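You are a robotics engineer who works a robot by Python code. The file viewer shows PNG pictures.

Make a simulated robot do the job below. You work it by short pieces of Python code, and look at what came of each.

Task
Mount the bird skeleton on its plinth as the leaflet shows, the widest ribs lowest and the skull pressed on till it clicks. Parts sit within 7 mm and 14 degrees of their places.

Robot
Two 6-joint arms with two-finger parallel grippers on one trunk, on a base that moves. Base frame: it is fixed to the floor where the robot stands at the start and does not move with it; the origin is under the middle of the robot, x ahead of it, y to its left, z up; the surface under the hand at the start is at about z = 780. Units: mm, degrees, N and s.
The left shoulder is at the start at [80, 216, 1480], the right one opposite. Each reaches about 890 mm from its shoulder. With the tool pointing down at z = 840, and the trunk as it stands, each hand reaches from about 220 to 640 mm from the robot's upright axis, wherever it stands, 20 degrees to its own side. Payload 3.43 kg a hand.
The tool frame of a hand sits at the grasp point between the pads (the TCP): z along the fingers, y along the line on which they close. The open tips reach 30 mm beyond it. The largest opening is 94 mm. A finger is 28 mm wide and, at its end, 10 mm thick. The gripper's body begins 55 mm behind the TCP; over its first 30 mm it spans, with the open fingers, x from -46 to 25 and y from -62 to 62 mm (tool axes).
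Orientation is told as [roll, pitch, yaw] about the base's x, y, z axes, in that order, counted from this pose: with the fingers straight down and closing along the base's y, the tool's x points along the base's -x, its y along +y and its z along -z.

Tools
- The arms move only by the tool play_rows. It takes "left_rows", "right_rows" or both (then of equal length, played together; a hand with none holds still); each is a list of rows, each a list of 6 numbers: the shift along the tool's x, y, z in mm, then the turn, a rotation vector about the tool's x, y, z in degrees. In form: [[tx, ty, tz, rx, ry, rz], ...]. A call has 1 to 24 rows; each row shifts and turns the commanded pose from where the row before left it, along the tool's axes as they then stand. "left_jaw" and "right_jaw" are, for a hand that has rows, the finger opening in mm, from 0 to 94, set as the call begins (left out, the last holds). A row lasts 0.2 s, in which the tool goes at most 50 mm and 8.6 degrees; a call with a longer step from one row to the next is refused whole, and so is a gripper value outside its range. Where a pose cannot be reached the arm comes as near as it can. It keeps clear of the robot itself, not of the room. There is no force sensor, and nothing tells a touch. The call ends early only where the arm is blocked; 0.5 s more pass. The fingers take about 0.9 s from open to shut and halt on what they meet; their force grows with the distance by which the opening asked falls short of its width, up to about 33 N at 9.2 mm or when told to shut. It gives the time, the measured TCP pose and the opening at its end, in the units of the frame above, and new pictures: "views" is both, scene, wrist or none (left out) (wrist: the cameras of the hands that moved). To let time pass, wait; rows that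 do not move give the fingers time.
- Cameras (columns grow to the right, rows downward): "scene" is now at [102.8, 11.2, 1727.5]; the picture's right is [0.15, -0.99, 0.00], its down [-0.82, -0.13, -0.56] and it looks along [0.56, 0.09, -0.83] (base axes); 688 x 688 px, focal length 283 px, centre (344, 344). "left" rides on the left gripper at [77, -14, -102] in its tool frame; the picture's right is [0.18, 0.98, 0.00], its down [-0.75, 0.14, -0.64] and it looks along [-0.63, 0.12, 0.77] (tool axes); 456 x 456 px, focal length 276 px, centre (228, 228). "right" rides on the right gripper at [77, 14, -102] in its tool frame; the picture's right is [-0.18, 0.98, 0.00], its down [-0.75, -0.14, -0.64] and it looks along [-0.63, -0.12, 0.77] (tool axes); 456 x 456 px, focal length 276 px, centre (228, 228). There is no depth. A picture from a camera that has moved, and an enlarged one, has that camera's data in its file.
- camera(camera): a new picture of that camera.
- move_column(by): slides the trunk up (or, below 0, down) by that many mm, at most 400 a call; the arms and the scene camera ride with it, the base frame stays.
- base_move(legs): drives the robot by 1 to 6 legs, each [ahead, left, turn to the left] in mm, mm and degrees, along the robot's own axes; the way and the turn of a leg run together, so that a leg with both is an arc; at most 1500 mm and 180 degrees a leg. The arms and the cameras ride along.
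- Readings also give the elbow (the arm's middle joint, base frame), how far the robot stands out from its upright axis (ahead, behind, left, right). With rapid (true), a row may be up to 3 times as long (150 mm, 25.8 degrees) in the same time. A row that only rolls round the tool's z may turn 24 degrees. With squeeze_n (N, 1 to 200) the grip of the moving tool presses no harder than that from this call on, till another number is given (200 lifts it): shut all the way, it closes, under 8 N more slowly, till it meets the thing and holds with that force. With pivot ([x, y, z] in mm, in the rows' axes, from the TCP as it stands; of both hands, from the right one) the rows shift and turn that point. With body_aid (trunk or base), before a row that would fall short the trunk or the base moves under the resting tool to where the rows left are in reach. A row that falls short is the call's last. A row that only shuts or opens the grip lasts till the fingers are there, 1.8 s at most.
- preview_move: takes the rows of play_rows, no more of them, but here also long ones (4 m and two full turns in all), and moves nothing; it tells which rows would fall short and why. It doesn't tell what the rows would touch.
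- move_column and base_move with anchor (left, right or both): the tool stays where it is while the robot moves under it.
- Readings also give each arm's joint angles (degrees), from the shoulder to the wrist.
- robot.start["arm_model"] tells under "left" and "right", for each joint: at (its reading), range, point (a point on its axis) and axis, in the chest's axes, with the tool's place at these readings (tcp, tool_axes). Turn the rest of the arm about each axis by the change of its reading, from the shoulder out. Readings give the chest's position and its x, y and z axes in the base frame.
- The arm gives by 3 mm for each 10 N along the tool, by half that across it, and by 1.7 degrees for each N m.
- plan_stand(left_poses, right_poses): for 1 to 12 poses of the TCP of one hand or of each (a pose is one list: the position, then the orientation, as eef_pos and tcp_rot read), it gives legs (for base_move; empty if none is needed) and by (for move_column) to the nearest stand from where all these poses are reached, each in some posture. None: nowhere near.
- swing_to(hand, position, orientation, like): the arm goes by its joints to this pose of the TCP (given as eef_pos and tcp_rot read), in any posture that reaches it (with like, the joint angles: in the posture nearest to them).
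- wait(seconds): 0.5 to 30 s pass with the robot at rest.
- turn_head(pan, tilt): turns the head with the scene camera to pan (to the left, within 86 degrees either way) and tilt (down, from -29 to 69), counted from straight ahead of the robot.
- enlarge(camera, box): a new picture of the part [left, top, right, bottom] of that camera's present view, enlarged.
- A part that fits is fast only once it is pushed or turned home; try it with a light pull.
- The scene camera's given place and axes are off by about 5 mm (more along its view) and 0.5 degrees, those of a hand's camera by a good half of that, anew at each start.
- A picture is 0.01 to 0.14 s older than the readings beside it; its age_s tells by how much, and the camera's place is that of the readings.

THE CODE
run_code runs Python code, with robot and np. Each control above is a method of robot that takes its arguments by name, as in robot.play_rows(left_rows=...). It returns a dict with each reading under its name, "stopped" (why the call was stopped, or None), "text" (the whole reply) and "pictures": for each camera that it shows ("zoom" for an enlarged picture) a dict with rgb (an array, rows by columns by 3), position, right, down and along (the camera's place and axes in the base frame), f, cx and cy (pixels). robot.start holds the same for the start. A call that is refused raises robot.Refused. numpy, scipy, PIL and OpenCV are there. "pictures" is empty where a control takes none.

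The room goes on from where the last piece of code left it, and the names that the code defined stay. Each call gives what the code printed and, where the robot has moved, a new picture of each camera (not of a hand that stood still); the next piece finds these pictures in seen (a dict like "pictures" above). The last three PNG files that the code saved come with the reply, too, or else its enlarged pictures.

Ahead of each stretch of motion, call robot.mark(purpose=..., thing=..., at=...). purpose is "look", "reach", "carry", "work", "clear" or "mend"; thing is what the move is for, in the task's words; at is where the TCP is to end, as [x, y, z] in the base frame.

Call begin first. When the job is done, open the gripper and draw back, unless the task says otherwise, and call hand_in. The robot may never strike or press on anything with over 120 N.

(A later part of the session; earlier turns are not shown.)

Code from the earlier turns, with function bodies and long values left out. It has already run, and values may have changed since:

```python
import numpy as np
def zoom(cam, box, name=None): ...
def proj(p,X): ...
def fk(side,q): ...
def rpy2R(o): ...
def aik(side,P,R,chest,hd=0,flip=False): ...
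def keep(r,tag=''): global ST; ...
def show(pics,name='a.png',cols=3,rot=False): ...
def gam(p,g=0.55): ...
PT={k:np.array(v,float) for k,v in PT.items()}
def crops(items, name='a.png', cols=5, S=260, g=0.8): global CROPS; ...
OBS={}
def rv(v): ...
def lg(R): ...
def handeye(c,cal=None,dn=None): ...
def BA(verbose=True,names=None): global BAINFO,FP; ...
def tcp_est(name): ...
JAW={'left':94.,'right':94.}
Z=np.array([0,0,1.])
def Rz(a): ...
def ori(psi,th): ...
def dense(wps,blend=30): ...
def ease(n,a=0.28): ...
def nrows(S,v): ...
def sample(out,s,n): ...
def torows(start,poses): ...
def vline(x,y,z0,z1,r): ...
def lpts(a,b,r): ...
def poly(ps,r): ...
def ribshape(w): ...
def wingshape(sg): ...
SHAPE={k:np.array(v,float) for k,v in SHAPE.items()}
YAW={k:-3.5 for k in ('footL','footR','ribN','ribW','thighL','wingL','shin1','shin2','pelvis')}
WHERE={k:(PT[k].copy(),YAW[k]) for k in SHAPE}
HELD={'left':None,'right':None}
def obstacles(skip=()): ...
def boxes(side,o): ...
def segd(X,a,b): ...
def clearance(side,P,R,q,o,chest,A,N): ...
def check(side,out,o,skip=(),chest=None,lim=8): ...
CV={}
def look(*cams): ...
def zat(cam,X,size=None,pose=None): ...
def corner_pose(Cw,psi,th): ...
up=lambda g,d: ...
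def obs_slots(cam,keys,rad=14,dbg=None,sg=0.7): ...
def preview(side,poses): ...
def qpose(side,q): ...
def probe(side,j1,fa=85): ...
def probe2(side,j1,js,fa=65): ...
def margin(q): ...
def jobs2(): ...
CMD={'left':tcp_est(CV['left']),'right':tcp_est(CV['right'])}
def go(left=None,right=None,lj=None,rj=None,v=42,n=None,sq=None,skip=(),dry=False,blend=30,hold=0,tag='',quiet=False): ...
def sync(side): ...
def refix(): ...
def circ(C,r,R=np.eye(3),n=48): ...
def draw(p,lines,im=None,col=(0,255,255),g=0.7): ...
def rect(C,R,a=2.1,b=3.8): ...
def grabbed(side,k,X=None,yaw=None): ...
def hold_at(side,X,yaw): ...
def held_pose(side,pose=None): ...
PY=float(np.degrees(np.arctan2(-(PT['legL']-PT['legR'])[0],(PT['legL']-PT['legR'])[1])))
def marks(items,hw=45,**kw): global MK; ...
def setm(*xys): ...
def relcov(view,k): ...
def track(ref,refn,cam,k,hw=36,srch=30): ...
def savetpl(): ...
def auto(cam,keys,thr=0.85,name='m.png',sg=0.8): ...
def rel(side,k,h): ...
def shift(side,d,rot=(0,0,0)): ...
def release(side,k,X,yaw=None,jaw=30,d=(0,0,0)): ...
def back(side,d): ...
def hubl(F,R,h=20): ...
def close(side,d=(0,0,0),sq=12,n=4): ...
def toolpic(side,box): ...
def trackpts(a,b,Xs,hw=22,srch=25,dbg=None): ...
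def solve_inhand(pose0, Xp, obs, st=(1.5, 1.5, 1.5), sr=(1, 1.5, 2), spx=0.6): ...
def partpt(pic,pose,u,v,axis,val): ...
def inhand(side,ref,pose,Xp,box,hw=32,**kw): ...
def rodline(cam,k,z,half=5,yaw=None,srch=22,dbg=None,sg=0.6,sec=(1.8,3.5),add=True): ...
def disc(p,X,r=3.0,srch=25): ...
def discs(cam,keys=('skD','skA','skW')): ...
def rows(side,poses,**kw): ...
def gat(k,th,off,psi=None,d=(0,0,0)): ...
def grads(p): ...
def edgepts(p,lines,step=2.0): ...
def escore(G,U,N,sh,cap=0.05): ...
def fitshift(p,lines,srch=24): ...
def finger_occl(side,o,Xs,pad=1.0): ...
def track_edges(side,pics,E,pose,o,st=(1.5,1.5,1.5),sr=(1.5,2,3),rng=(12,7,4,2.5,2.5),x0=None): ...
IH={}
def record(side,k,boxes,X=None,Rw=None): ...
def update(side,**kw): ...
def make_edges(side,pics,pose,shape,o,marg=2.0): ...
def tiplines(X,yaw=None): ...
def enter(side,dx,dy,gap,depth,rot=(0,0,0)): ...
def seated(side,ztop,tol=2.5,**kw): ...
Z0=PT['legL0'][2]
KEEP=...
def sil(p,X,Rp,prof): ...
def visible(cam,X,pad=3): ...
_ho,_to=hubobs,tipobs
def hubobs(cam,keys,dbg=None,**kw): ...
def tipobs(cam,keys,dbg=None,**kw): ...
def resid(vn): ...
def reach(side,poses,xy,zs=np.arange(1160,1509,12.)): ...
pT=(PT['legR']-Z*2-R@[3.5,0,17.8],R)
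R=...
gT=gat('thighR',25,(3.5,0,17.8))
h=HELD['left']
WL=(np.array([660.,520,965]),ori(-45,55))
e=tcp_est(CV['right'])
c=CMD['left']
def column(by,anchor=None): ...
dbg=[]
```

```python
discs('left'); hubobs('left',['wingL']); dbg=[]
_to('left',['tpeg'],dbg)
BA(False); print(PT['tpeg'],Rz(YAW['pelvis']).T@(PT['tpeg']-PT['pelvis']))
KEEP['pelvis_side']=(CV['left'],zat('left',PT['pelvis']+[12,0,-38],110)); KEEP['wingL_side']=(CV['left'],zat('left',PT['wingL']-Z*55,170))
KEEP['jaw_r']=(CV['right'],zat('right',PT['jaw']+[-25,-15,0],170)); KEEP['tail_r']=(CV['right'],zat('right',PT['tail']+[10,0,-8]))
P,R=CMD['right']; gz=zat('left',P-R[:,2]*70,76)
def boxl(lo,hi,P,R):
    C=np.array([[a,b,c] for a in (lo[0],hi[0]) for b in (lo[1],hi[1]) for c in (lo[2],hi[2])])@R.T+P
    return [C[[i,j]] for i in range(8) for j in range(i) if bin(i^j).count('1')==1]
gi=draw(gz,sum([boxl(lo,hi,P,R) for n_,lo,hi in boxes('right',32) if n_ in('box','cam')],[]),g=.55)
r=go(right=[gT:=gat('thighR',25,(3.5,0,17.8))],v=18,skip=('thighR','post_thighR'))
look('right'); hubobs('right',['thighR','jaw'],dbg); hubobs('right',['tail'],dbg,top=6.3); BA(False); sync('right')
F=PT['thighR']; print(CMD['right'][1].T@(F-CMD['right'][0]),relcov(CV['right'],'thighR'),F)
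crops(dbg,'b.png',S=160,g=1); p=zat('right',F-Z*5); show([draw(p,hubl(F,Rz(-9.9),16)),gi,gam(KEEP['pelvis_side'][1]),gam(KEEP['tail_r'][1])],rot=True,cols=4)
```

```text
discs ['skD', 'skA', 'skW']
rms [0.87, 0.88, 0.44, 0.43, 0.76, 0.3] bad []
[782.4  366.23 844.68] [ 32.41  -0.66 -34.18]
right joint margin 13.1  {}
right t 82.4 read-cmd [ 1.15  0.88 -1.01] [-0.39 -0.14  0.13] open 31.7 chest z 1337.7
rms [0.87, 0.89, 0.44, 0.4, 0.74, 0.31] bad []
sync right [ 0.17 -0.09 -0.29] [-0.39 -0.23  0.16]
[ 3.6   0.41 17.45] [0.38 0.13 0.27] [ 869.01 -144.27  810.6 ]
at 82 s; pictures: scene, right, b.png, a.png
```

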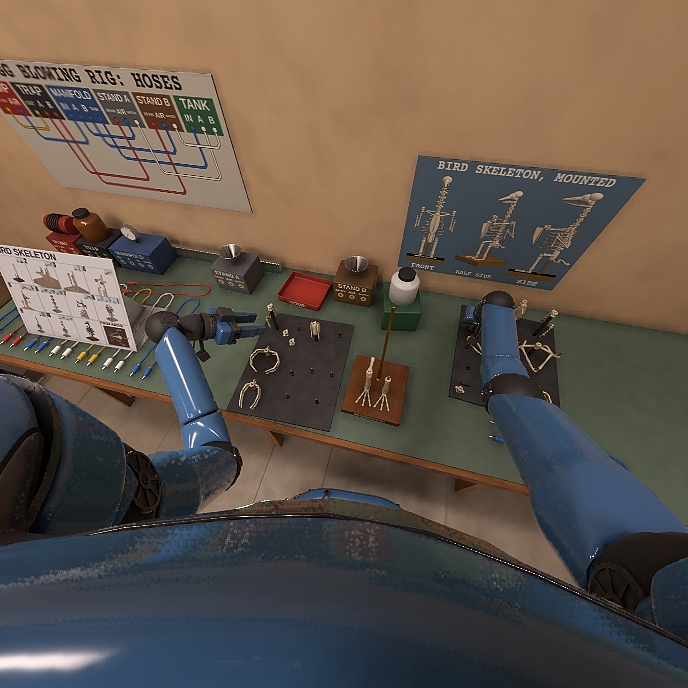

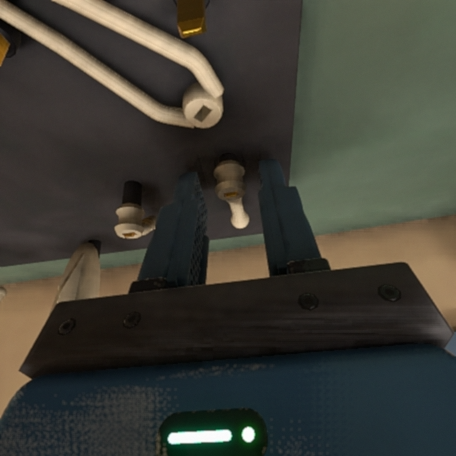

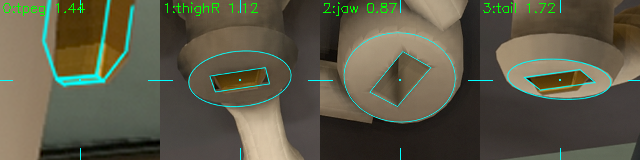

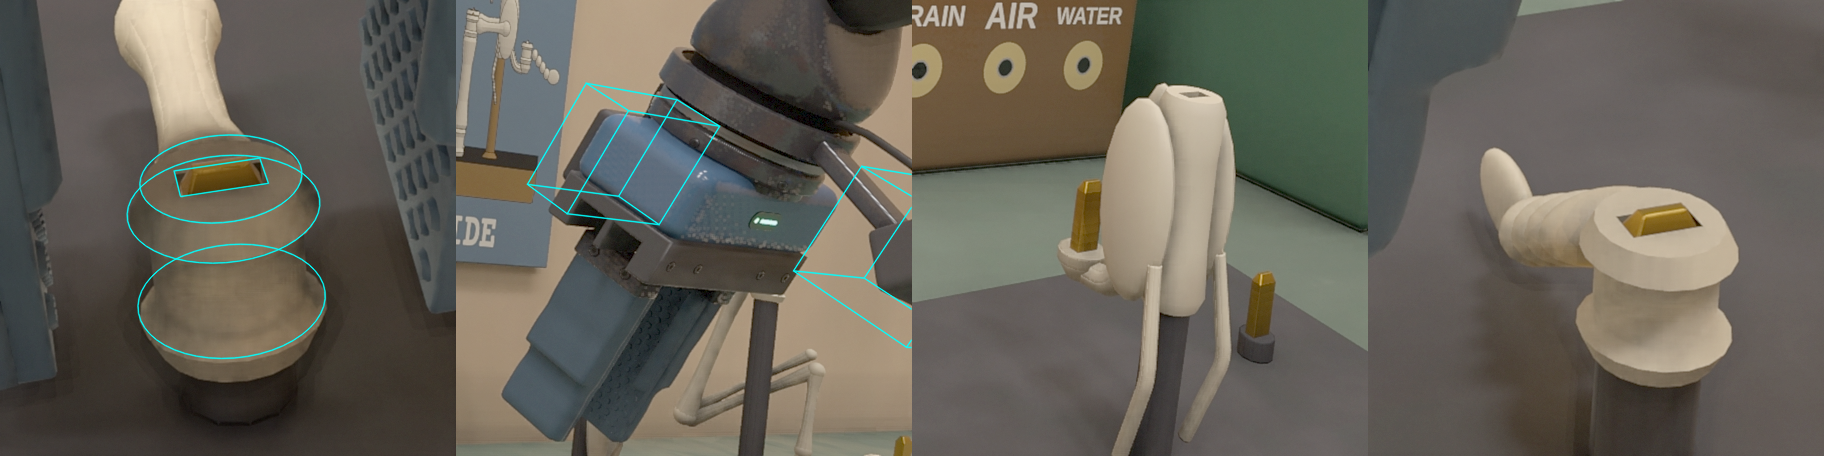

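```python
record('right','thighR',[[192,145,268,221]])
close('right',(0.1,0.4,0.2))
ims=update('right',st=(.5,.8,.6),sr=(1,1,1))
hv=hold_at('right',PT['legR']+Z*(16+3.5),PY)
robot.mark(purpose='carry',thing='thigh',at=hold_at('right',PT['legR0']+Z*104,PY)[0].round(1).tolist())
c=CMD['right']
W=[(*up(c,55),25),(*hold_at('right',[590,20,948],-8),60),(*up(hv,12),10),hv]
r=go(right=W,v=36,skip=('post_thighR',))
look('right'); ims+=update('right',st=(.5,.8,.6),sr=(1,1,1)); dbg=[]
tipobs('right',['collar'],dbg); discs('right'); hubobs('right',['pelvis','vC','vA','vD','jaw'],dbg)
PT['thighLm']=PT['legL0']+Z*104; YAW['thighLm']=PY
print(rodline('right','legR',PT['legR'][2]-11,half=3,dbg=dbg))
if visible('right',PT['collar']+Z*20,6): print(rodline('right','main',900,dbg=dbg))
crops(dbg,'a.png',S=160,g=1,cols=8)
BA(False); sync('right'); rel('right','legR',16)
c=zat('right',PT['legR']+Z*5); c2=zat('right',PT['legL'])
show([ims[1],draw(c,tiplines(PT['legR'])),draw(c2,tiplines(PT['legL'])[:1]+hubl(PT['thighLm'],Rz(PY),16))],'b.png',rot=True)
```

```text
closed 85.3 15.1
in-hand change [ 0.75 -0.38  0.86 -0.71  0.66 -0.14] sd [0.14 0.04 0.1  0.2  0.13 0.08] n 579 of 1470
right joint margin 9.0  {'tipA': (6.3, 'legR', 0.99), 'tipB': (5.8, 'legR', 0.99), 'held': (-2.8, 'legR', 0.99)}
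right t 89.4 read-cmd [1.01 0.21 1.76] [ 0.15 -0.17 -0.22] open 15.1 chest z 1337.7
in-hand change [ 1.48 -0.47  0.5  -0.27  1.33 -0.96] sd [0.14 0.04 0.1  0.2  0.11 0.09] n 554 of 1470
discs ['skD', 'skA', 'skW']
(np.float64(2.5), np.float64(-2.5), np.float64(75.79208314909405))
rms [0.87, 0.89, 0.43, 0.44, 0.74, 0.31] bad []
sync right [0.63 0.81 1.71] [ 0.   -0.12 -0.24]
bottom - tip [1.18 0.99 4.81] tilt [ 0.53  0.49 -1.05] sd [0.19 0.07 0.21]
at 89 s; pictures: scene, right, a.png, b.png
```

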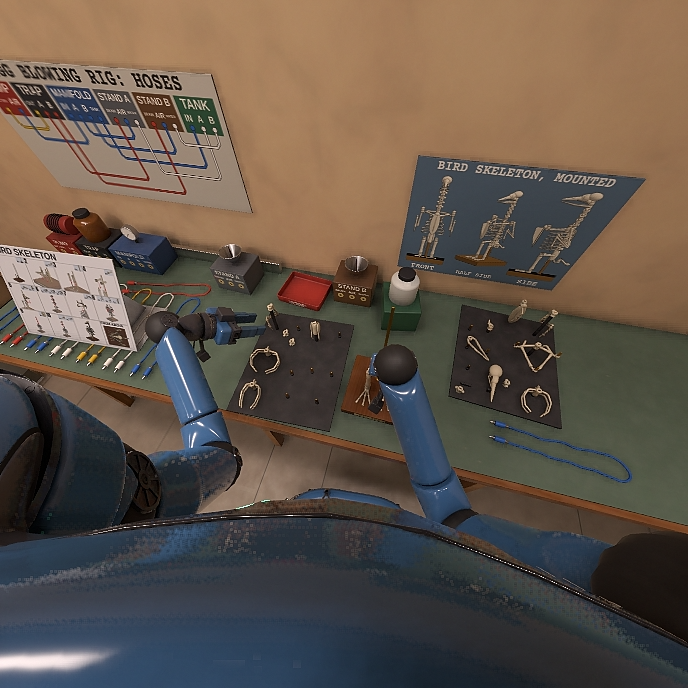

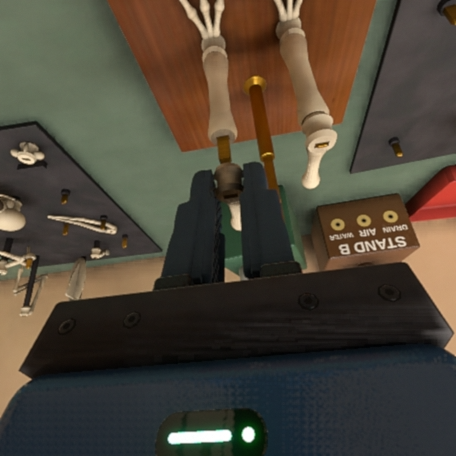

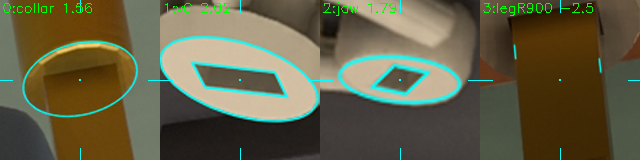

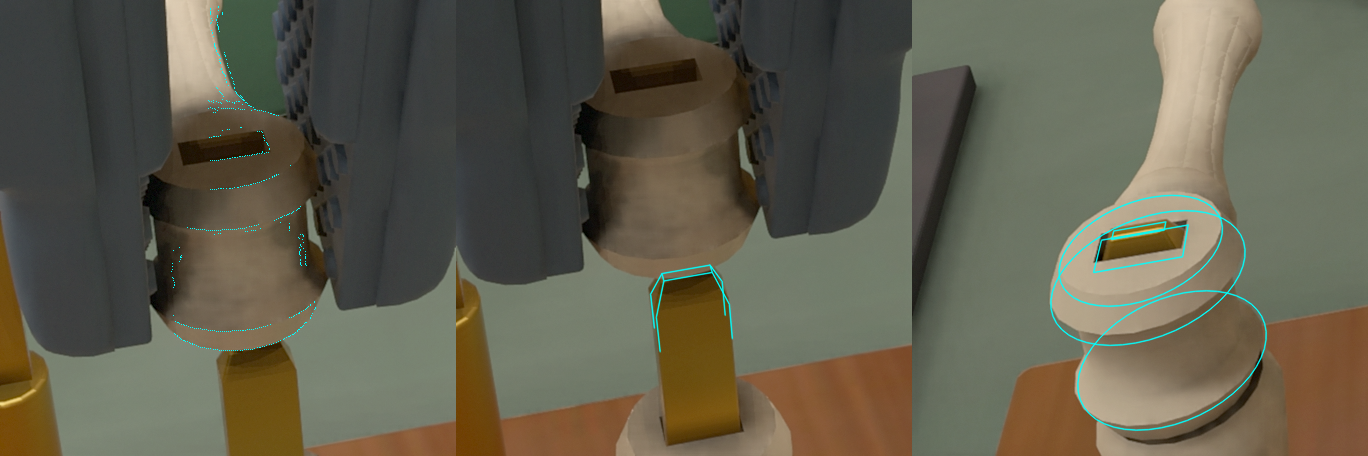

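```python
k,hp,hR=HELD['right']; HELD['right']=(k,hp+hR@[-0.35,0,0.22],hR)
def offs(side,k,h):
    X,Rp=held_pose(side); return Rz(PY).T@(X-Rp[:,2]*h-PT[k]),Rz(PY).T@lg(Rp@Rz(PY).T)
def fine(side,k,h,gap=1.8,yaw=0,skip=()):
    e,tl=offs(side,k,h); tl=tl-[0,0,yaw]; X,Rp=held_pose(side); B=X-Rp[:,2]*h; P,R=CMD[side]; Q=rv(-Rz(PY)@tl)
    tgt=(B+Q@(P-B)+Rz(PY)@[-e[0],-e[1],gap-e[2]],Q@R); mid=((P+tgt[0])/2+0.3*np.r_[(tgt[0]-P)[:2],0],tgt[1])
    return rows(side,[mid,tgt])
fine('right','legR',16)
look('right'); tipobs('right',['collar']); discs('right'); hubobs('right',['vC','jaw']); rodline('right','legR',PT['legR'][2]-12,half=3)
BA(False); sync('right'); rel('right','legR',16)
e,tl=offs('right','legR',16)
assert abs(e[0])<1.3 and abs(e[1])<1.3 and e[2]>-0.5
r=enter('right',-e[0]*0.8,-e[1]*0.8,max(e[2],0.5),6.5)
look('right'); tipobs('right',['collar']); discs('right'); hubobs('right',['vC','jaw'])
BA(False); sync('right'); ims=update('right',st=(1,.8,1.5),sr=(1,2,1)); rel('right','legR',16)
show(ims,rot=True)
```

```text
right t 90.3 read-cmd [ 0.21  0.59 -0.06] [ 0.18  0.   -0.05] open 15.1  
discs ['skD', 'skA', 'skW']
rms [0.87, 0.89, 0.43, 0.44, 0.72, 0.31] bad []
sync right [-0.26 -0.   -0.27] [ 0.17 -0.07 -0.04]
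bottom - tip [-0.24  0.02  1.52] tilt [ 0.17 -0.07 -0.04] sd [0.19 0.07 0.2 ]
right t 91.6 read-cmd [1.58 0.53 0.13] [ 0.01  0.08 -0.01] open 15.1  
discs ['skD', 'skA', 'skW']
rms [0.87, 0.89, 0.43, 0.44, 0.71, 0.31] bad []
sync right [1.25 0.12 0.54] [-0.01 -0.05 -0.  ]
in-hand change [ 1.61 -0.49  0.34 -0.44  1.43 -0.9 ] sd [0.15 0.04 0.11 0.19 0.11 0.09] n 536 of 1470
bottom - tip [ 1.66  0.19 -6.33] tilt [-0.    0.    0.02] sd [0.19 0.16 0.19]
at 92 s; pictures: scene, right, a.png
```

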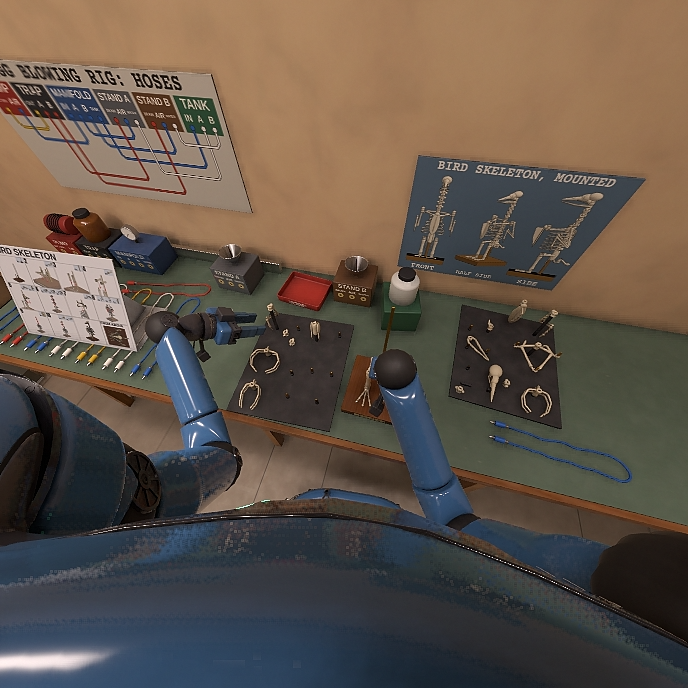

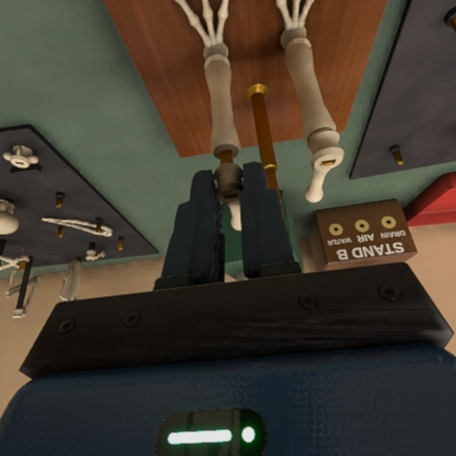

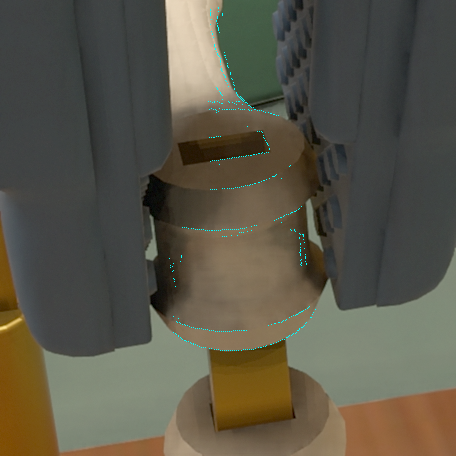

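```python
r=go(right=[shift('right',[-0.5,-0.1,-12.4])],n=3,skip=('legR','shin2'))
ok,ims=seated('right',Z0+104); assert ok
show(ims,rot=True)
release('right','thighR',PT['legR0']+Z*104,jaw=30,d=(0,0,-0.6))
SHAPE['tail']=np.array(vline(0,0,-11,-3,7.4)+lpts([12,0,-6],[30,0,-17],6)+lpts([36,0,-21],[46,0,-23],5))
WHERE['tail']=(PT['tail'].copy(),YAW['tail'])
gT=gat('tail',16,(9.8,0,19.5)); print(gT[0])
c=CMD['right']
W=[(c[0]+[-14,0,45],c[1],22),(np.array([640.,-10,990]),ori(-8,22),70),(gT[0]+[-25,10,38+135+10],gT[1],20),up(gT,38+135)]
go(right=W,dry=True)
```

```text
right joint margin 13.7  {}
right t 92.6 read-cmd [-0.46 -1.05  0.5 ] [-0.01 -0.18 -0.01] open 15.1 chest z 1337.8
rms [0.86, 0.89, 0.43, 0.44, 0.71, 0.31] bad []
sync right [-0.91 -0.88  0.45] [ 0.02 -0.22 -0.09]
in-hand change [ 1.63 -0.46  0.32 -0.09  1.27 -1.09] sd [0.15 0.04 0.11 0.2  0.12 0.09] n 565 of 1470
top above seat -0.44 xy [584.42 129.18] tilt [ 0.35 -0.42 -0.26]
released 93.9 29.9
[ 872.67 -206.09  841.66]
right joint margin 3.3 (array([  -2.,   14.,    0.,  118.,   -4., -112.,    8.]), 0.39) {'tipA': (5.5, 'thighR', 0.02), 'tipB': (7.7, 'thighR', 0.0)}
rows 16 {'right': (506, array([34.4, 33.5, 20.6,  0.2,  1.3,  0.4]))} every row is in reach
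at 94 s; pictures: scene, right, a.png
```

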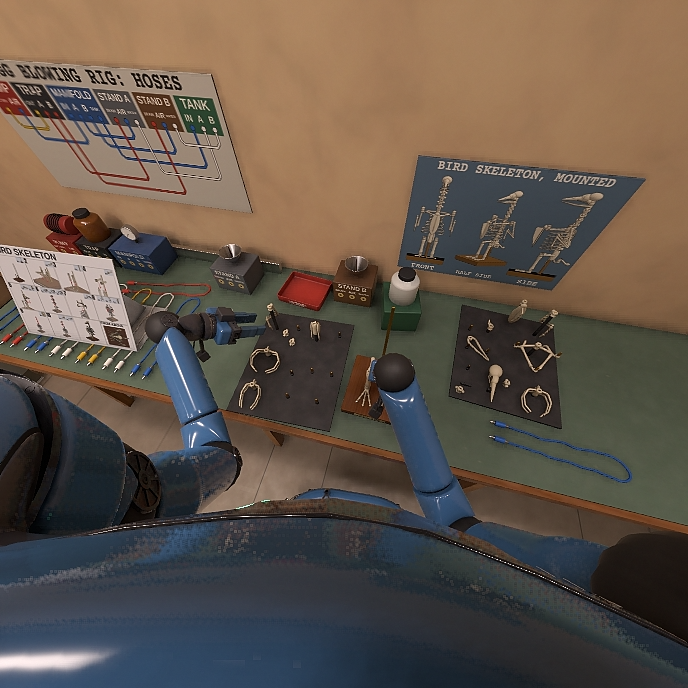

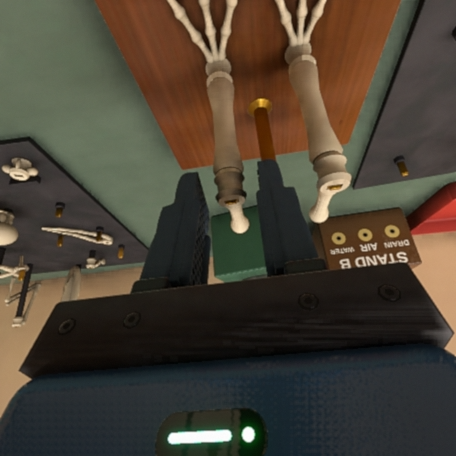

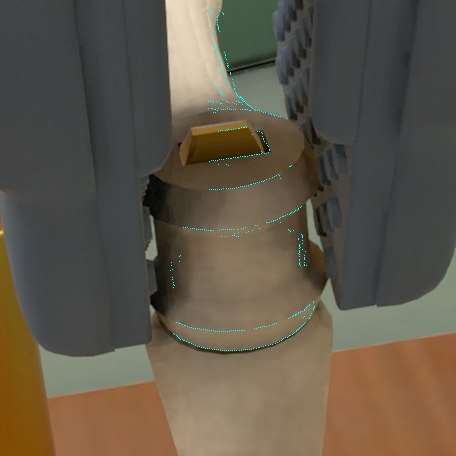

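```python
ch=np.array(ST['chest position']); ch[2]=1203
R=gT[1]; HELD['right']=('tail',np.array([9.8,0,19.5]),R.T@Rz(YAW['tail'])); wt=WHERE.pop('tail')
hvT=hold_at('right',PT['tpeg']+Z*(14+4),YAW['pelvis'])
def tailpath(c,hv):
    return [(*up(c,55),25),(np.array([640.,-60,945]),ori(-6,36),80),(np.array([535.,70,962]),ori(0,47),50),(np.array([540.,265,962]),ori(5,44),60),(np.array([690.,345,955]),ori(0,25),50),(hv[0]+[-2,0,62],hv[1],22),hv]
out,s=dense([gT]+tailpath(gT,hvT)); print(s[-1]); check('right',out,14,skip=('post_tail',),chest=ch,lim=30)
print([round(margin(aik('right',*out[i],ch))) for i in range(0,len(out),12)])
# distance between the two arms along that path
def armpts(side,P,R,chest):
    q=aik(side,P,R,chest); p=fk(side,q)[2]+chest; sy=-14 if side=='left' else 14
    G=np.array([[0,0,20,22],[0,0,-20,35],[0,35,-80,42],[0,-35,-80,42],[-20,0,-80,40],[80,sy,-110,28],[0,0,-140,48],[0,0,-205,50]],float); G[:,:3]=G[:,:3]@R.T+P
    return np.vstack([G,lpts(p[4],p[5],45),lpts(p[3],p[4],55)])
def armgap(a,b): return (np.linalg.norm(a[:,None,:3]-b[None,:,:3],axis=2)-a[:,3:]-b[None,:,3]).min()
LA=armpts('left',*CMD['left'],ch); print('arm gap',min(armgap(LA,armpts('right',*o,ch)) for o in out[::4]))
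HELD['right']=None; WHERE['tail']=wt
```

```text
996.2935196190723
right joint margin -5.3 (array([ -29.,   -0.,    0.,  152.,  -22., -109.,   14.]), 0.48) {'tipA': (6.0, 'pelvis', 0.99), 'tipB': (6.7, 'pelvis', 0.99), 'fingA': (10.1, 'pelvis', 0.99), 'fingB': (10.5, 'pelvis', 0.99), 'body': (25.5, 'keel', 0.0), 'held': (-0.7, 'pelvis', 0.99)}
[18, 21, 14, 9, 6, 4, 3, -3, -2, 4, -3, 1, 3, 8, 13, 12]
arm gap 77.3792652503062
at 94 s; pictures: none, as the robot has not moved
```

```python
HELD['right']=('tail',np.array([9.8,0,19.5]),gT[1].T@Rz(YAW['tail'])); wt=WHERE.pop('tail')
def tailpath(c,hv,dz):
    return [(*up(c,55),25),(np.array([650.,-60,940]),ori(-6,32),80),(np.array([548.,75,957]),ori(0,41),45),(np.array([552.,262,957]),ori(5,38),55),(np.array([690.,345,965]),ori(0,24),50),up(hv,dz)]
for zc in (1262,1280):
    ch[2]=zc; dz=zc-1203+6
    out,s=dense([gT]+tailpath(gT,hvT,dz)); print(zc,s[-1]); check('right',out,14,skip=('post_tail',),chest=ch,lim=30)
    print([round(margin(aik('right',*out[i],ch))) for i in range(0,len(out),12)])
    LA=armpts('left',*CMD['left'],ch); print('arm gap',min(armgap(LA,armpts('right',*o,ch)) for o in out[::4]))
ch[2]=1203; A,N=obstacles(); print({k:(round(v[0]),v[1]) for k,v in clearance('right',*up(hvT,-18),aik('right',*up(hvT,-18),ch),14,ch,A,N).items()},aik('right',*up(hvT,-18),ch))
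HELD['right']=None; WHERE['tail']=wt
```

```text
1262 921.1086197463928
right joint margin 0.7 (array([ -50.,   15.,    0.,  121.,  -26., -107.,   32.]), 0.73) {'tipA': (22.0, 'bench', 0.0), 'tipB': (22.0, 'bench', 0.0), 'body': (25.5, 'keel', 0.0), 'held': (11.6, 'thighL', 0.64)}
[11, 20, 22, 17, 14, 12, 9, 4, 7, 7, 1, 3, 6, 11]
arm gap 85.92895885006476
1280 920.1851566491407
right joint margin 0.7 (array([ -50.,   13.,    0.,  119.,  -26., -104.,   33.]), 0.73) {'tipA': (22.0, 'bench', 0.0), 'tipB': (22.0, 'bench', 0.0), 'body': (25.5, 'keel', 0.0), 'held': (11.6, 'thighL', 0.64)}
[7, 18, 24, 20, 17, 15, 11, 6, 8, 7, 1, 3, 6, 11]
arm gap 89.6654610576418
{'tipA': (2, 'pelvis'), 'tipB': (4, 'pelvis'), 'fingA': (5, 'pelvis'), 'fingB': (5, 'pelvis'), 'body': (29, 'pelvis'), 'box': (58, 'pelvis'), 'cam': (68, 'pelvis'), 'stalk': (68, 'pelvis'), 'wrist': (70, 'pelvis'), 'forearm': (62, 'main'), 'elbow': (47, 'main'), 'held': (-9, 'pelvis')} [-37.67  63.85   0.    30.35 -10.5  -82.12  41.21]
at 94 s; pictures: none, as the robot has not moved
```

```python
robot.mark(purpose='reach',thing='tail',at=gT[0].round(1).tolist())
c=CMD['right']
W=[(c[0]+[-14,0,45],c[1],22),(np.array([640.,-10,975]),ori(-8,24),70),up(gT,40+72)]
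r=go(right=W,rj=30)
column(-72,'left')
look('right'); dbg=[]; hubobs('right',['jaw'],dbg); hubobs('right',['tail'],dbg,top=6.3); BA(False); sync('right')
r=go(right=[gT:=gat('tail',16,(9.8,0,19.5))],v=18,skip=('tail','post_tail'))
look('right'); hubobs('right',['jaw'],dbg); hubobs('right',['tail'],dbg,top=6.3); BA(False); sync('right')
F=PT['tail']; print(CMD['right'][1].T@(F-CMD['right'][0]),relcov(CV['right'],'tail'),F)
def hubs(F,R,h=14): return [circ(F,6.3,R),circ(F-R[:,2]*2.6,7.6,R),circ(F-R[:,2]*(h-2.6),7.6,R),circ(F-R[:,2]*h,6.3,R),rect(F,R)]
crops(dbg,'b.png',S=160,g=1); p=zat('right',F-Z*3); show([draw(p,hubs(F,Rz(-9.9)))],rot=True,cols=4)
```

```text
right joint margin 7.5  {'tipA': (5.5, 'thighR', 0.02), 'tipB': (7.7, 'thighR', 0.0)}
right t 97.7 read-cmd [ 0.83  2.59 -3.86] [0.16 0.38 0.33] open 29.9 chest z 1337.7
left read-cmd [ 1.65  0.97 -0.2 ] [ 0.07  0.05 -0.07]
right read-cmd [ 1.93  3.09 -3.26] [0.07 0.39 0.3 ]
t 99.3 chest [127.8, 180.3, 1263.0] 
rms [0.86, 0.88, 0.43, 0.45, 0.71, 0.31] bad []
sync right [ 1.16  2.8  -3.29] [0.03 0.35 0.27]
right joint margin 11.1  {}
right t 100.4 read-cmd [-0.95 -0.33  0.59] [ 0.07  0.39 -0.3 ] open 29.9 chest z 1263.0
rms [0.86, 0.87, 0.43, 0.45, 0.73, 0.31] bad []
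sync right [-0.72  0.03  0.6 ] [ 0.05  0.42 -0.3 ]
[ 9.04  0.04 20.43] [0.37 0.14 0.39] [ 868.85 -205.34  820.21]
at 100 s; pictures: scene, right, b.png, a.png
```

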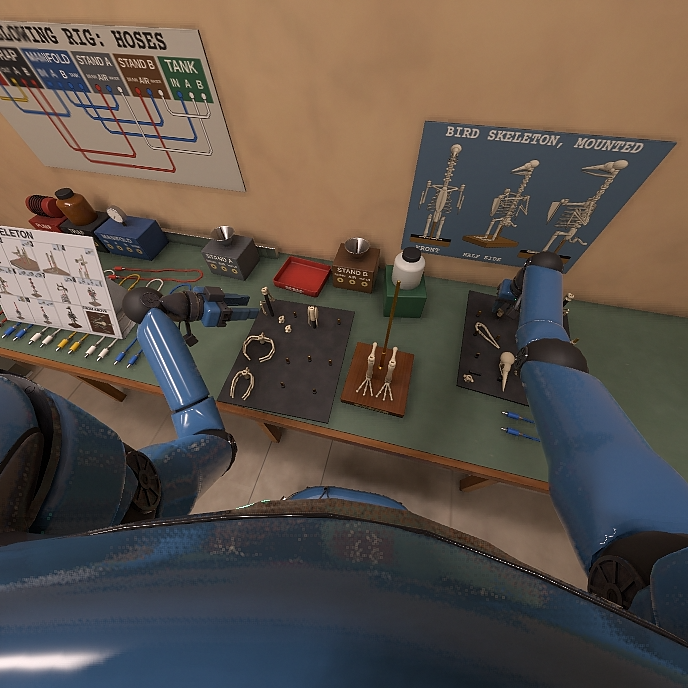

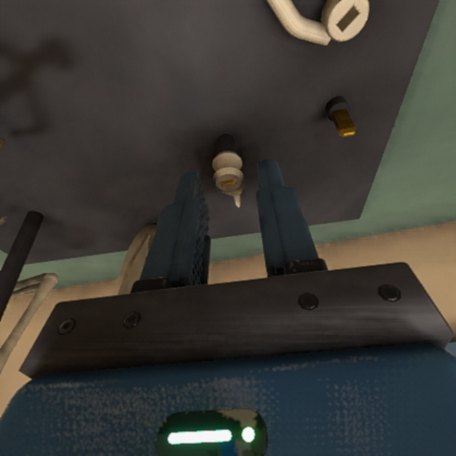

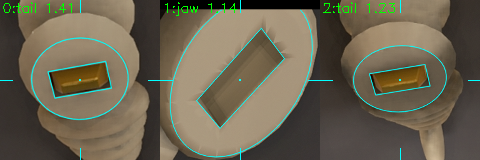

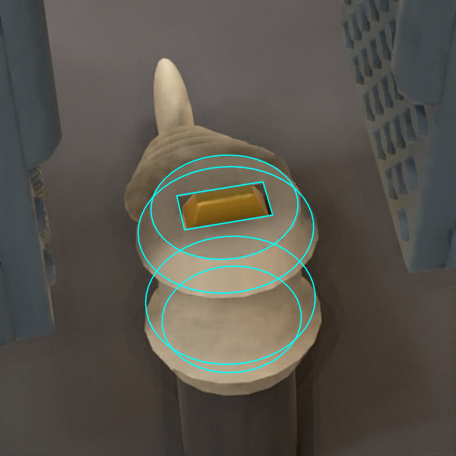

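```python
gT=gat('tail',16,(9.4,0,17.4))
rows('right',[gT]); close('right')
look('right'); dbg=[]; hubobs('right',['jaw'],dbg); _ho('right',['tail'],dbg,top=6.5); BA(False); sync('right')
SHAPE['tail']=np.array(vline(0,0,-13,-3,7.9)+lpts([12,0,-7],[30,0,-17],7)+lpts([36,0,-21],[46,0,-23],5))
def grip(side,k,boxes,X=None,Rw=None):
    record(side,k,boxes,X,Rw); IH[side]['x']=np.zeros(6); HELD[side]=(k,*IH[side]['pose']); WHERE.pop(k,None); print('in hand',IH[side]['pose'][0],relcov(CV[side],k) if (CV[side],k) in OBS else '')
grip('right','tail',[[192,140,268,216]])
def hubs(F,R,h=16): return [circ(F,6.5,R),circ(F-R[:,2]*2.8,8,R),circ(F-R[:,2]*(h-2.8),8,R),circ(F-R[:,2]*h,6.5,R),rect(F,R)]
F=PT['tail']; crops(dbg,'b.png',S=160,g=1); p=zat('right',F-Z*3); show([draw(p,hubs(F,Rz(-9.9)))],rot=True,cols=4)
```

```text
right t 100.8 read-cmd [ 0.37 -0.23 -0.82] [-0.27  0.15  0.22] open 29.9  
closed 103.4 14.6
rms [0.86, 0.87, 0.42, 0.46, 0.74, 0.31] bad []
sync right [ 0.1   0.16 -0.28] [-0.3  -0.31  0.24]
in hand [ 9.43 -0.09 17.06] [0.34 0.12 0.34]
at 103 s; pictures: scene, right, b.png, a.png
```

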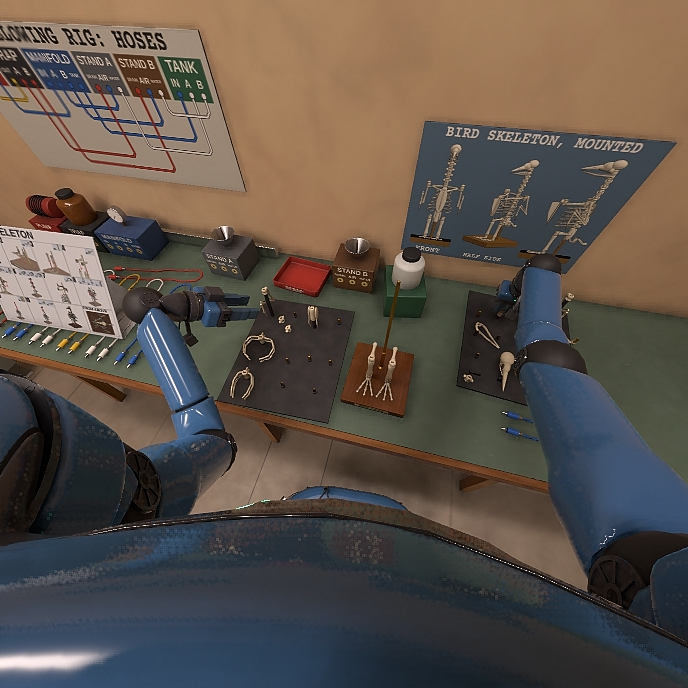

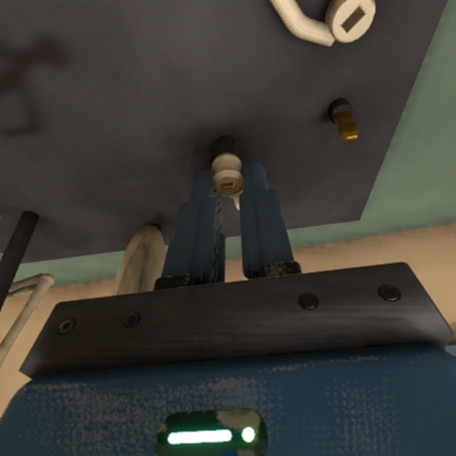

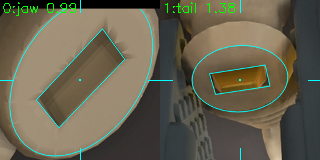

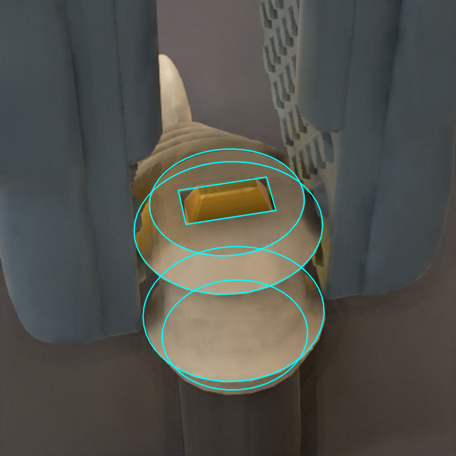

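```python
hvT=hold_at('right',PT['tpeg']+Z*(16+5)+[4,0,0],YAW['pelvis'])
robot.mark(purpose='carry',thing='tail',at=hold_at('right',PT['tpeg']-Z*2,YAW['pelvis'])[0].round(1).tolist())
c=CMD['right']
W=[(*up(c,55),25),(np.array([650.,-60,942]),ori(-6,32),80),(np.array([546.,75,960]),ori(2,41),45),(np.array([556.,252,960]),ori(11,37),55),(np.array([690.,345,968]),ori(2,24),50),up(hvT,62)]
r=go(right=W,skip=('post_tail',),v=45)
look('right'); hubobs('right',['pelvis','vA','vB']); discs('right'); BA(False); sync('right')
def offs2(side,k,h,yaw):
    X,Rp=held_pose(side); return Rz(yaw).T@(X-Rp[:,2]*h-PT[k]),Rz(yaw).T@lg(Rp@Rz(yaw).T)
e,tl=offs2('right','tpeg',16.2,YAW['pelvis']); print(e,tl)
ims=update('right',st=(.2,.5,.2),sr=(1,1,1))
c=zat('right',PT['pelvis']+[15,0,-15]); show(ims+[draw(c,tiplines(PT['tpeg'],YAW['pelvis']))],rot=True)
```

```text
right joint margin 2.5 (array([ -24.,   -5.,    0.,  144.,  -15., -101.,   15.]), 0.52) {}
right t 108.7 read-cmd [2.7  2.35 3.68] [ 0.26  0.24 -0.04] open 14.6 chest z 1263.0
discs ['skW']
rms [0.86, 0.88, 0.42, 0.45, 0.74, 0.31] bad []
sync right [2.92 1.02 3.32] [ 0.21  0.25 -0.03]
[ 6.66  1.37 70.14] [ 0.19  0.27 -0.03]
in-hand change [ 0.24  0.03 -0.2  -0.12 -0.5  -0.39] sd [0.09 0.04 0.1  0.19 0.1  0.22] n 615 of 719
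at 109 s; pictures: scene, right, a.png
```

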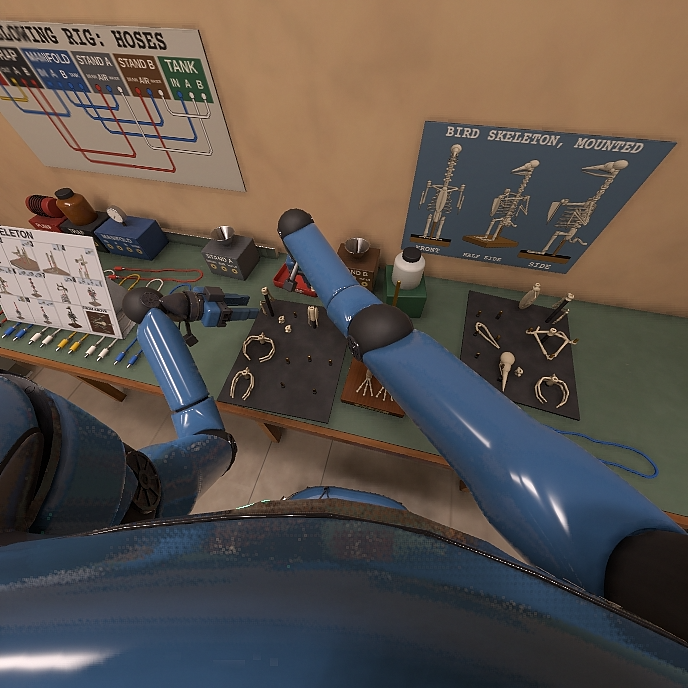

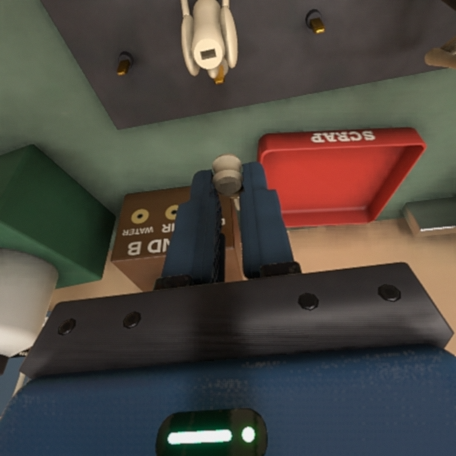

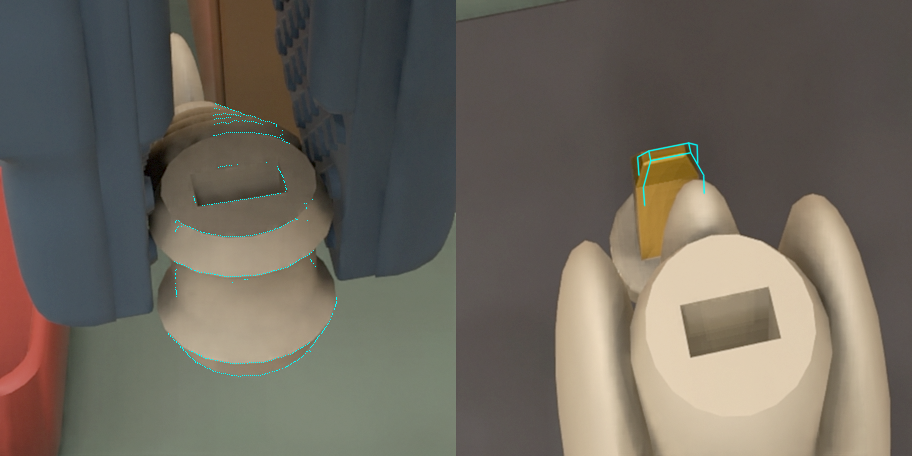

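```python
for key in [k for k in OBS if k[1]=='tpeg']: print(key,OBS[key][2]); 
for key in [k for k in OBS if k[1]=='tpeg' and OBS[k][2]>1]: OBS[key][2]=4
_tl=tiplines
def tiplines(X,yaw=None): return _tl(X,TIPYAW[0] if yaw is None else yaw)
TIPYAW=[YAW['pelvis']]
dbg=[]; _to('right',['tpeg'],dbg); look('left'); _to('left',['tpeg'],dbg); hubobs('left',['pelvis','vB']); discs('left')
BA(False); print(PT['tpeg'],Rz(YAW['pelvis']).T@(PT['tpeg']-PT['pelvis'])); sync('right'); sync('left')
column(-62,'left')
look('right','left'); hubobs('right',['pelvis','vA','vB'],dbg); discs('right'); hubobs('left',['pelvis','vB']); discs('left'); _to('left',['tpeg'],dbg)
BA(False); sync('right'); sync('left'); print(offs2('right','tpeg',16.2,YAW['pelvis']))
crops(dbg,'b.png',S=160,g=1)
X,Rp=held_pose('right'); d=zat('left',PT['tpeg']+Z*12); c=zat('right',X)
show([draw(d,hubs(X,Rp)+tiplines(PT['tpeg'])),gam(c)],rot=True)
```

```text
('l36', 'tpeg') 2.5
('r37', 'tpeg') 1.5
('s37', 'tpeg') 1.5
('l38', 'tpeg') 0.7
discs ['skD', 'skA', 'skW']
rms [0.86, 0.87, 0.43, 0.47, 0.73, 0.32] bad []
[782.41 367.13 844.81] [ 32.38  -0.03 -34.11]
sync right [ 0.02 -0.   -0.16] [-0.04  0.02  0.03]
sync left [ 0.12 -0.   -0.45] [ 0.07 -0.01  0.04]
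left read-cmd [ 0.23 -0.23  0.56] [-0.09 -0.12 -0.03]
right read-cmd [ 0.36 -0.76 -0.18] [ 0.18 -0.13 -0.02]
t 110.4 chest [129.3, 181.3, 1201.4] 
discs ['skW']
discs ['skD']
rms [0.86, 0.87, 0.43, 0.47, 0.73, 0.32] bad []
sync right [ 0.66 -0.14  0.63] [ 0.17 -0.19  0.07]
sync left [ 0.3  -0.08  0.93] [-0.03 -0.06 -0.04]
(array([8.08, 0.78, 8.25]), array([ 0.22, -0.4 , -0.32]))
at 110 s; pictures: scene, right, b.png, a.png
```

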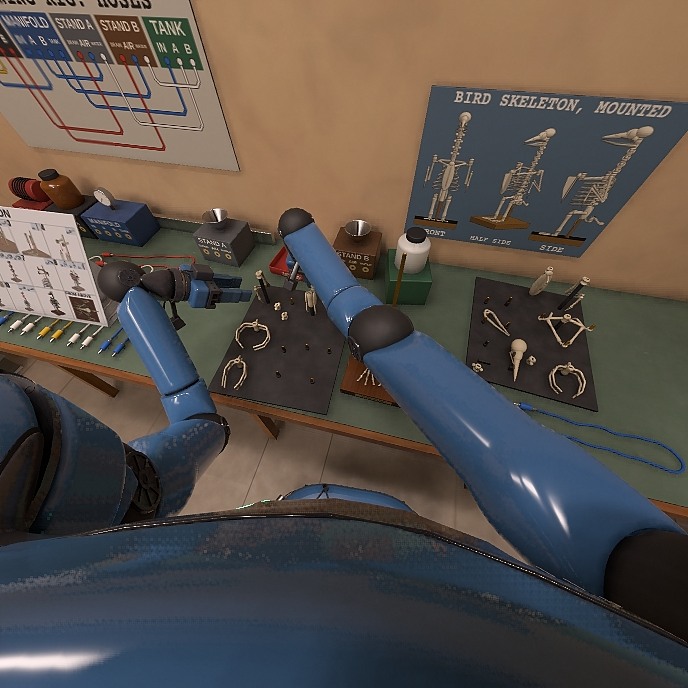

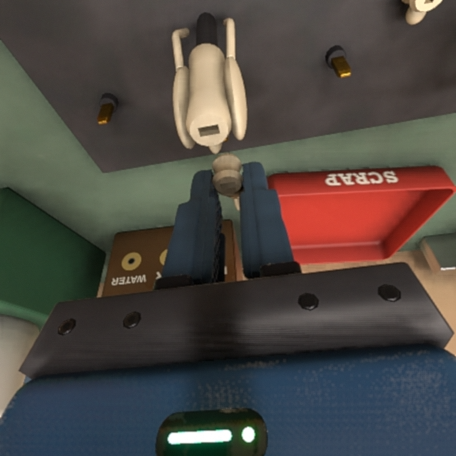

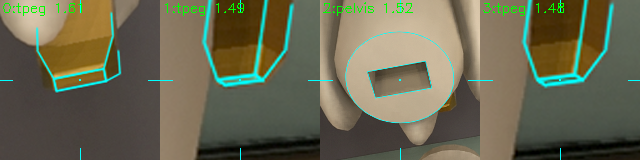

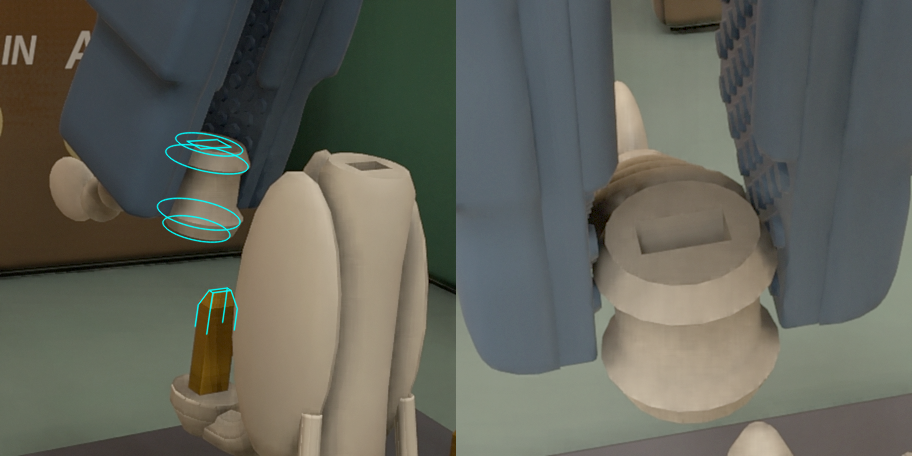

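```python
def reset(side,d=(0,0,0)):
    I=IH[side]; I['pose']=(I['pose'][0]+I['pose'][1]@np.array(d,float),I['pose'][1]); HELD[side]=(I['k'],*I['pose'])
def fine(side,k,h,gap=1.8,yaw=None,n=2):
    yaw=PY if yaw is None else yaw
    e,tl=offs2(side,k,h,yaw); X,Rp=held_pose(side); B=X-Rp[:,2]*h; P,R=CMD[side]; Q=rv(-Rz(yaw)@tl)
    tgt=(B+Q@(P-B)+Rz(yaw)@[-e[0],-e[1],gap-e[2]],Q@R); D=tgt[0]-P
    return rows(side,[(P+D*np.array([min(1,(i+1)/n+.3)]*2+[(i+1)/n]),tgt[1]) for i in range(n)])
reset('right',(-0.2,0,0))
fine('right','tpeg',16.2,2.0,YAW['pelvis'],3)
dbg=[]; look('right','left'); hubobs('right',['pelvis','vA','vB']); discs('right'); hubobs('left',['pelvis','vB']); discs('left'); _to('left',['tpeg'],dbg)
BA(False); sync('right'); print(offs2('right','tpeg',16.2,YAW['pelvis']))
X,Rp=held_pose('right'); d=zat('left',PT['tpeg']+Z*8)
q=dict(d,rgb=draw(d,hubs(X,Rp)[:4]+tiplines(PT['tpeg']))); u=proj(d,PT['tpeg']+Z*6)
crops([('model',q,u,80),('raw',dict(d,rgb=gam(d,.7)),u,80)],S=400,g=1)
B=X-Z*16; print([proj(d,B+Rz(-3.2)@v)-proj(d,B) for v in np.eye(3)])
```

```text
right t 111.3 read-cmd [ 1.49 -0.06 -0.66] [-0.22  0.27  0.02] open 14.6  
discs ['skW']
discs ['skD']
rms [0.88, 0.88, 0.45, 0.48, 0.75, 0.33] bad []
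sync right [ 0.48  0.12 -1.1 ] [-0.19  0.01 -0.02]
(array([0.51, 0.  , 1.  ]), array([-0.19,  0.  , -0.02]))
[array([3.41, 2.14]), array([ 4.03, -0.5 ]), array([-0.78,  5.43])]
at 111 s; pictures: scene, right, a.png
```

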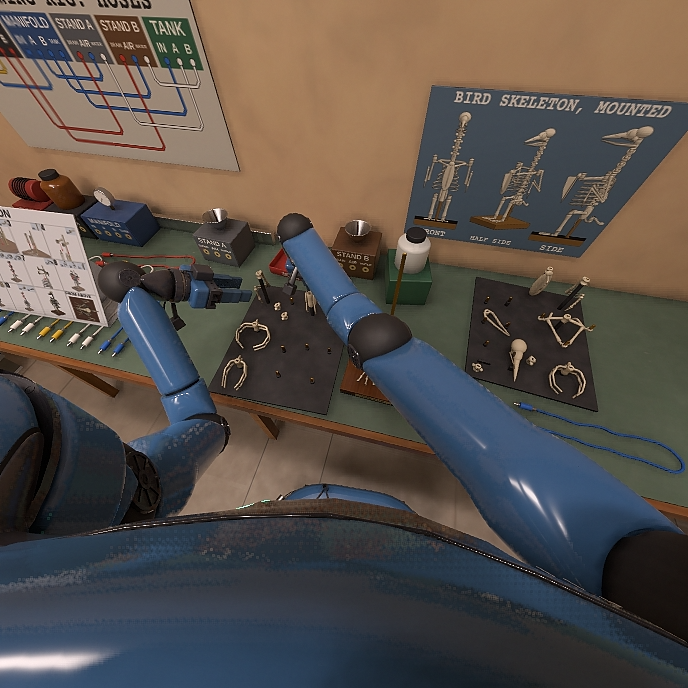

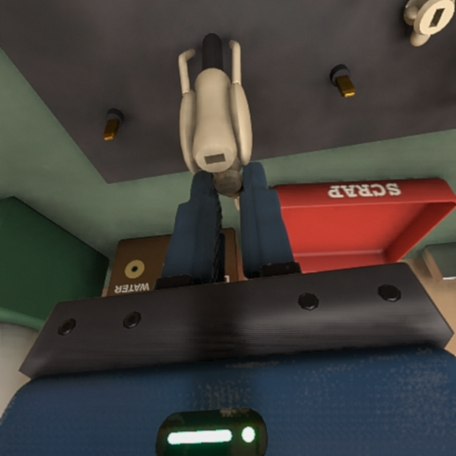

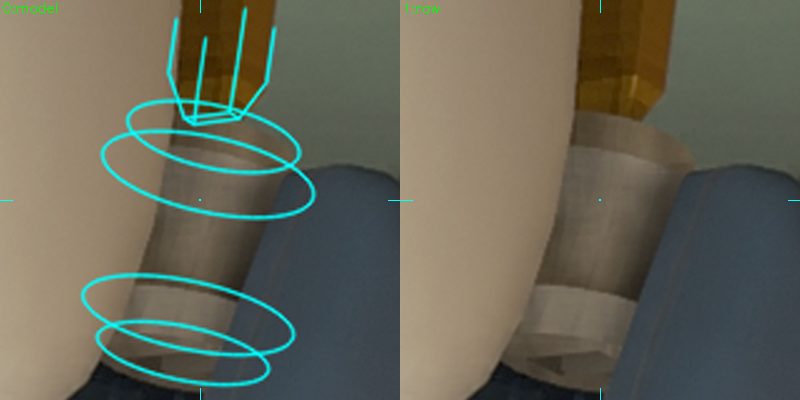

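```python
def arc(p,C,r,R=np.eye(3),half=75,n=24,far=False):
    d=R.T@(p['position']-C); a0=np.arctan2(d[1],d[0])+(np.pi if far else 0); a=a0+np.radians(np.linspace(-half,half,n)); return C+np.c_[r*np.cos(a),r*np.sin(a),0*a]@R.T
a=Rp[:,2]; L=[arc(d,X,6.5,Rp,180,48),arc(d,X-a*2.8,8,Rp),arc(d,X-a*13.4,8,Rp),arc(d,X-a*16.2,6.5,Rp),rect(X,Rp)]
s,sc=fitshift(d,L,12); s2,_=fitshift(d,tiplines(PT['tpeg'])[1:],8); print(s,sc,s2)
q=dict(d); q['cx']+=s[0]; q['cy']+=s[1]; q['rgb']=draw(q,L,g=.6); crops([('fit',q,u,80),('raw',dict(d,rgb=gam(d,.5)),u,80)],S=400,g=1)
cam=tcp_est(CV['right'])[0]+tcp_est(CV['right'])[1]@handeye('right')[0]; rr=(X-cam)/np.linalg.norm(X-cam); print('ray',rr,proj(d,X+rr)-proj(d,X))
```

```text
[-1.   4.3] 0.8870257892198432 [-0.9  1.2]
ray [ 0.72 -0.14 -0.68] [ 2.63 -2.24]
at 111 s; pictures: a.png
```

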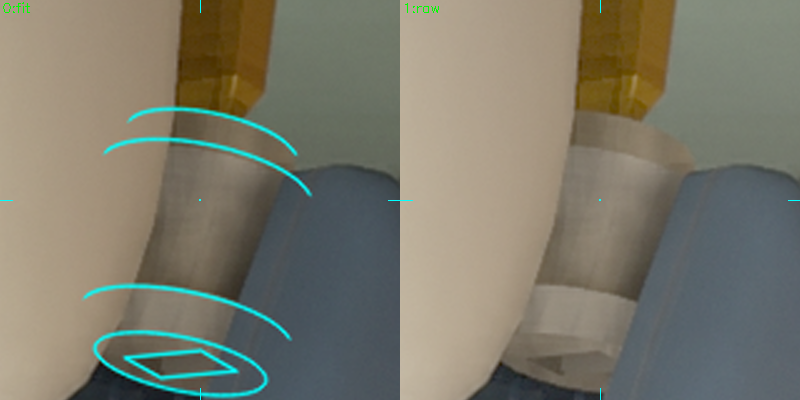

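```python
reset('right',(-0.4,0.05,0.45))
r=enter('right',0,0,1.5,6)
look('right','left'); hubobs('right',['pelvis','vA','vB']); discs('right'); hubobs('left',['pelvis','vB']); discs('left')
BA(False); sync('right'); print(offs2('right','tpeg',16.2,YAW['pelvis']),resid(CV['right']),resid(CV['left']))
X,Rp=held_pose('right'); d=zat('left',PT['tpeg']+Z*3); c=zoom('right',[192,140,268,216])
show([draw(d,hubs(X,Rp)[2:4]),gam(c),gam(IH['right']['pics'][0])],rot=True)
```

```text
right t 112.8 read-cmd [-0.09  0.02  0.75] [-0.14  0.06  0.  ] open 14.6  
discs ['skW']
discs ['skD']
rms [0.9, 0.9, 0.47, 0.49, 0.76, 0.33] bad []
sync right [-0.75 -0.07  0.72] [ 0.1  -0.19 -0.01]
(array([-0.55, -0.02, -5.36]), array([-0.08, -0.18, -0.02])) {'pelvis': [-0.8, -1.0], 'vB': [0.6, 0.9], 'skW': [0.5, 0.5]} {'pelvis': [-0.3, -0.5], 'vB': [0.2, 0.2], 'skD': [0.0, 0.2]}
at 113 s; pictures: scene, right, a.png
```

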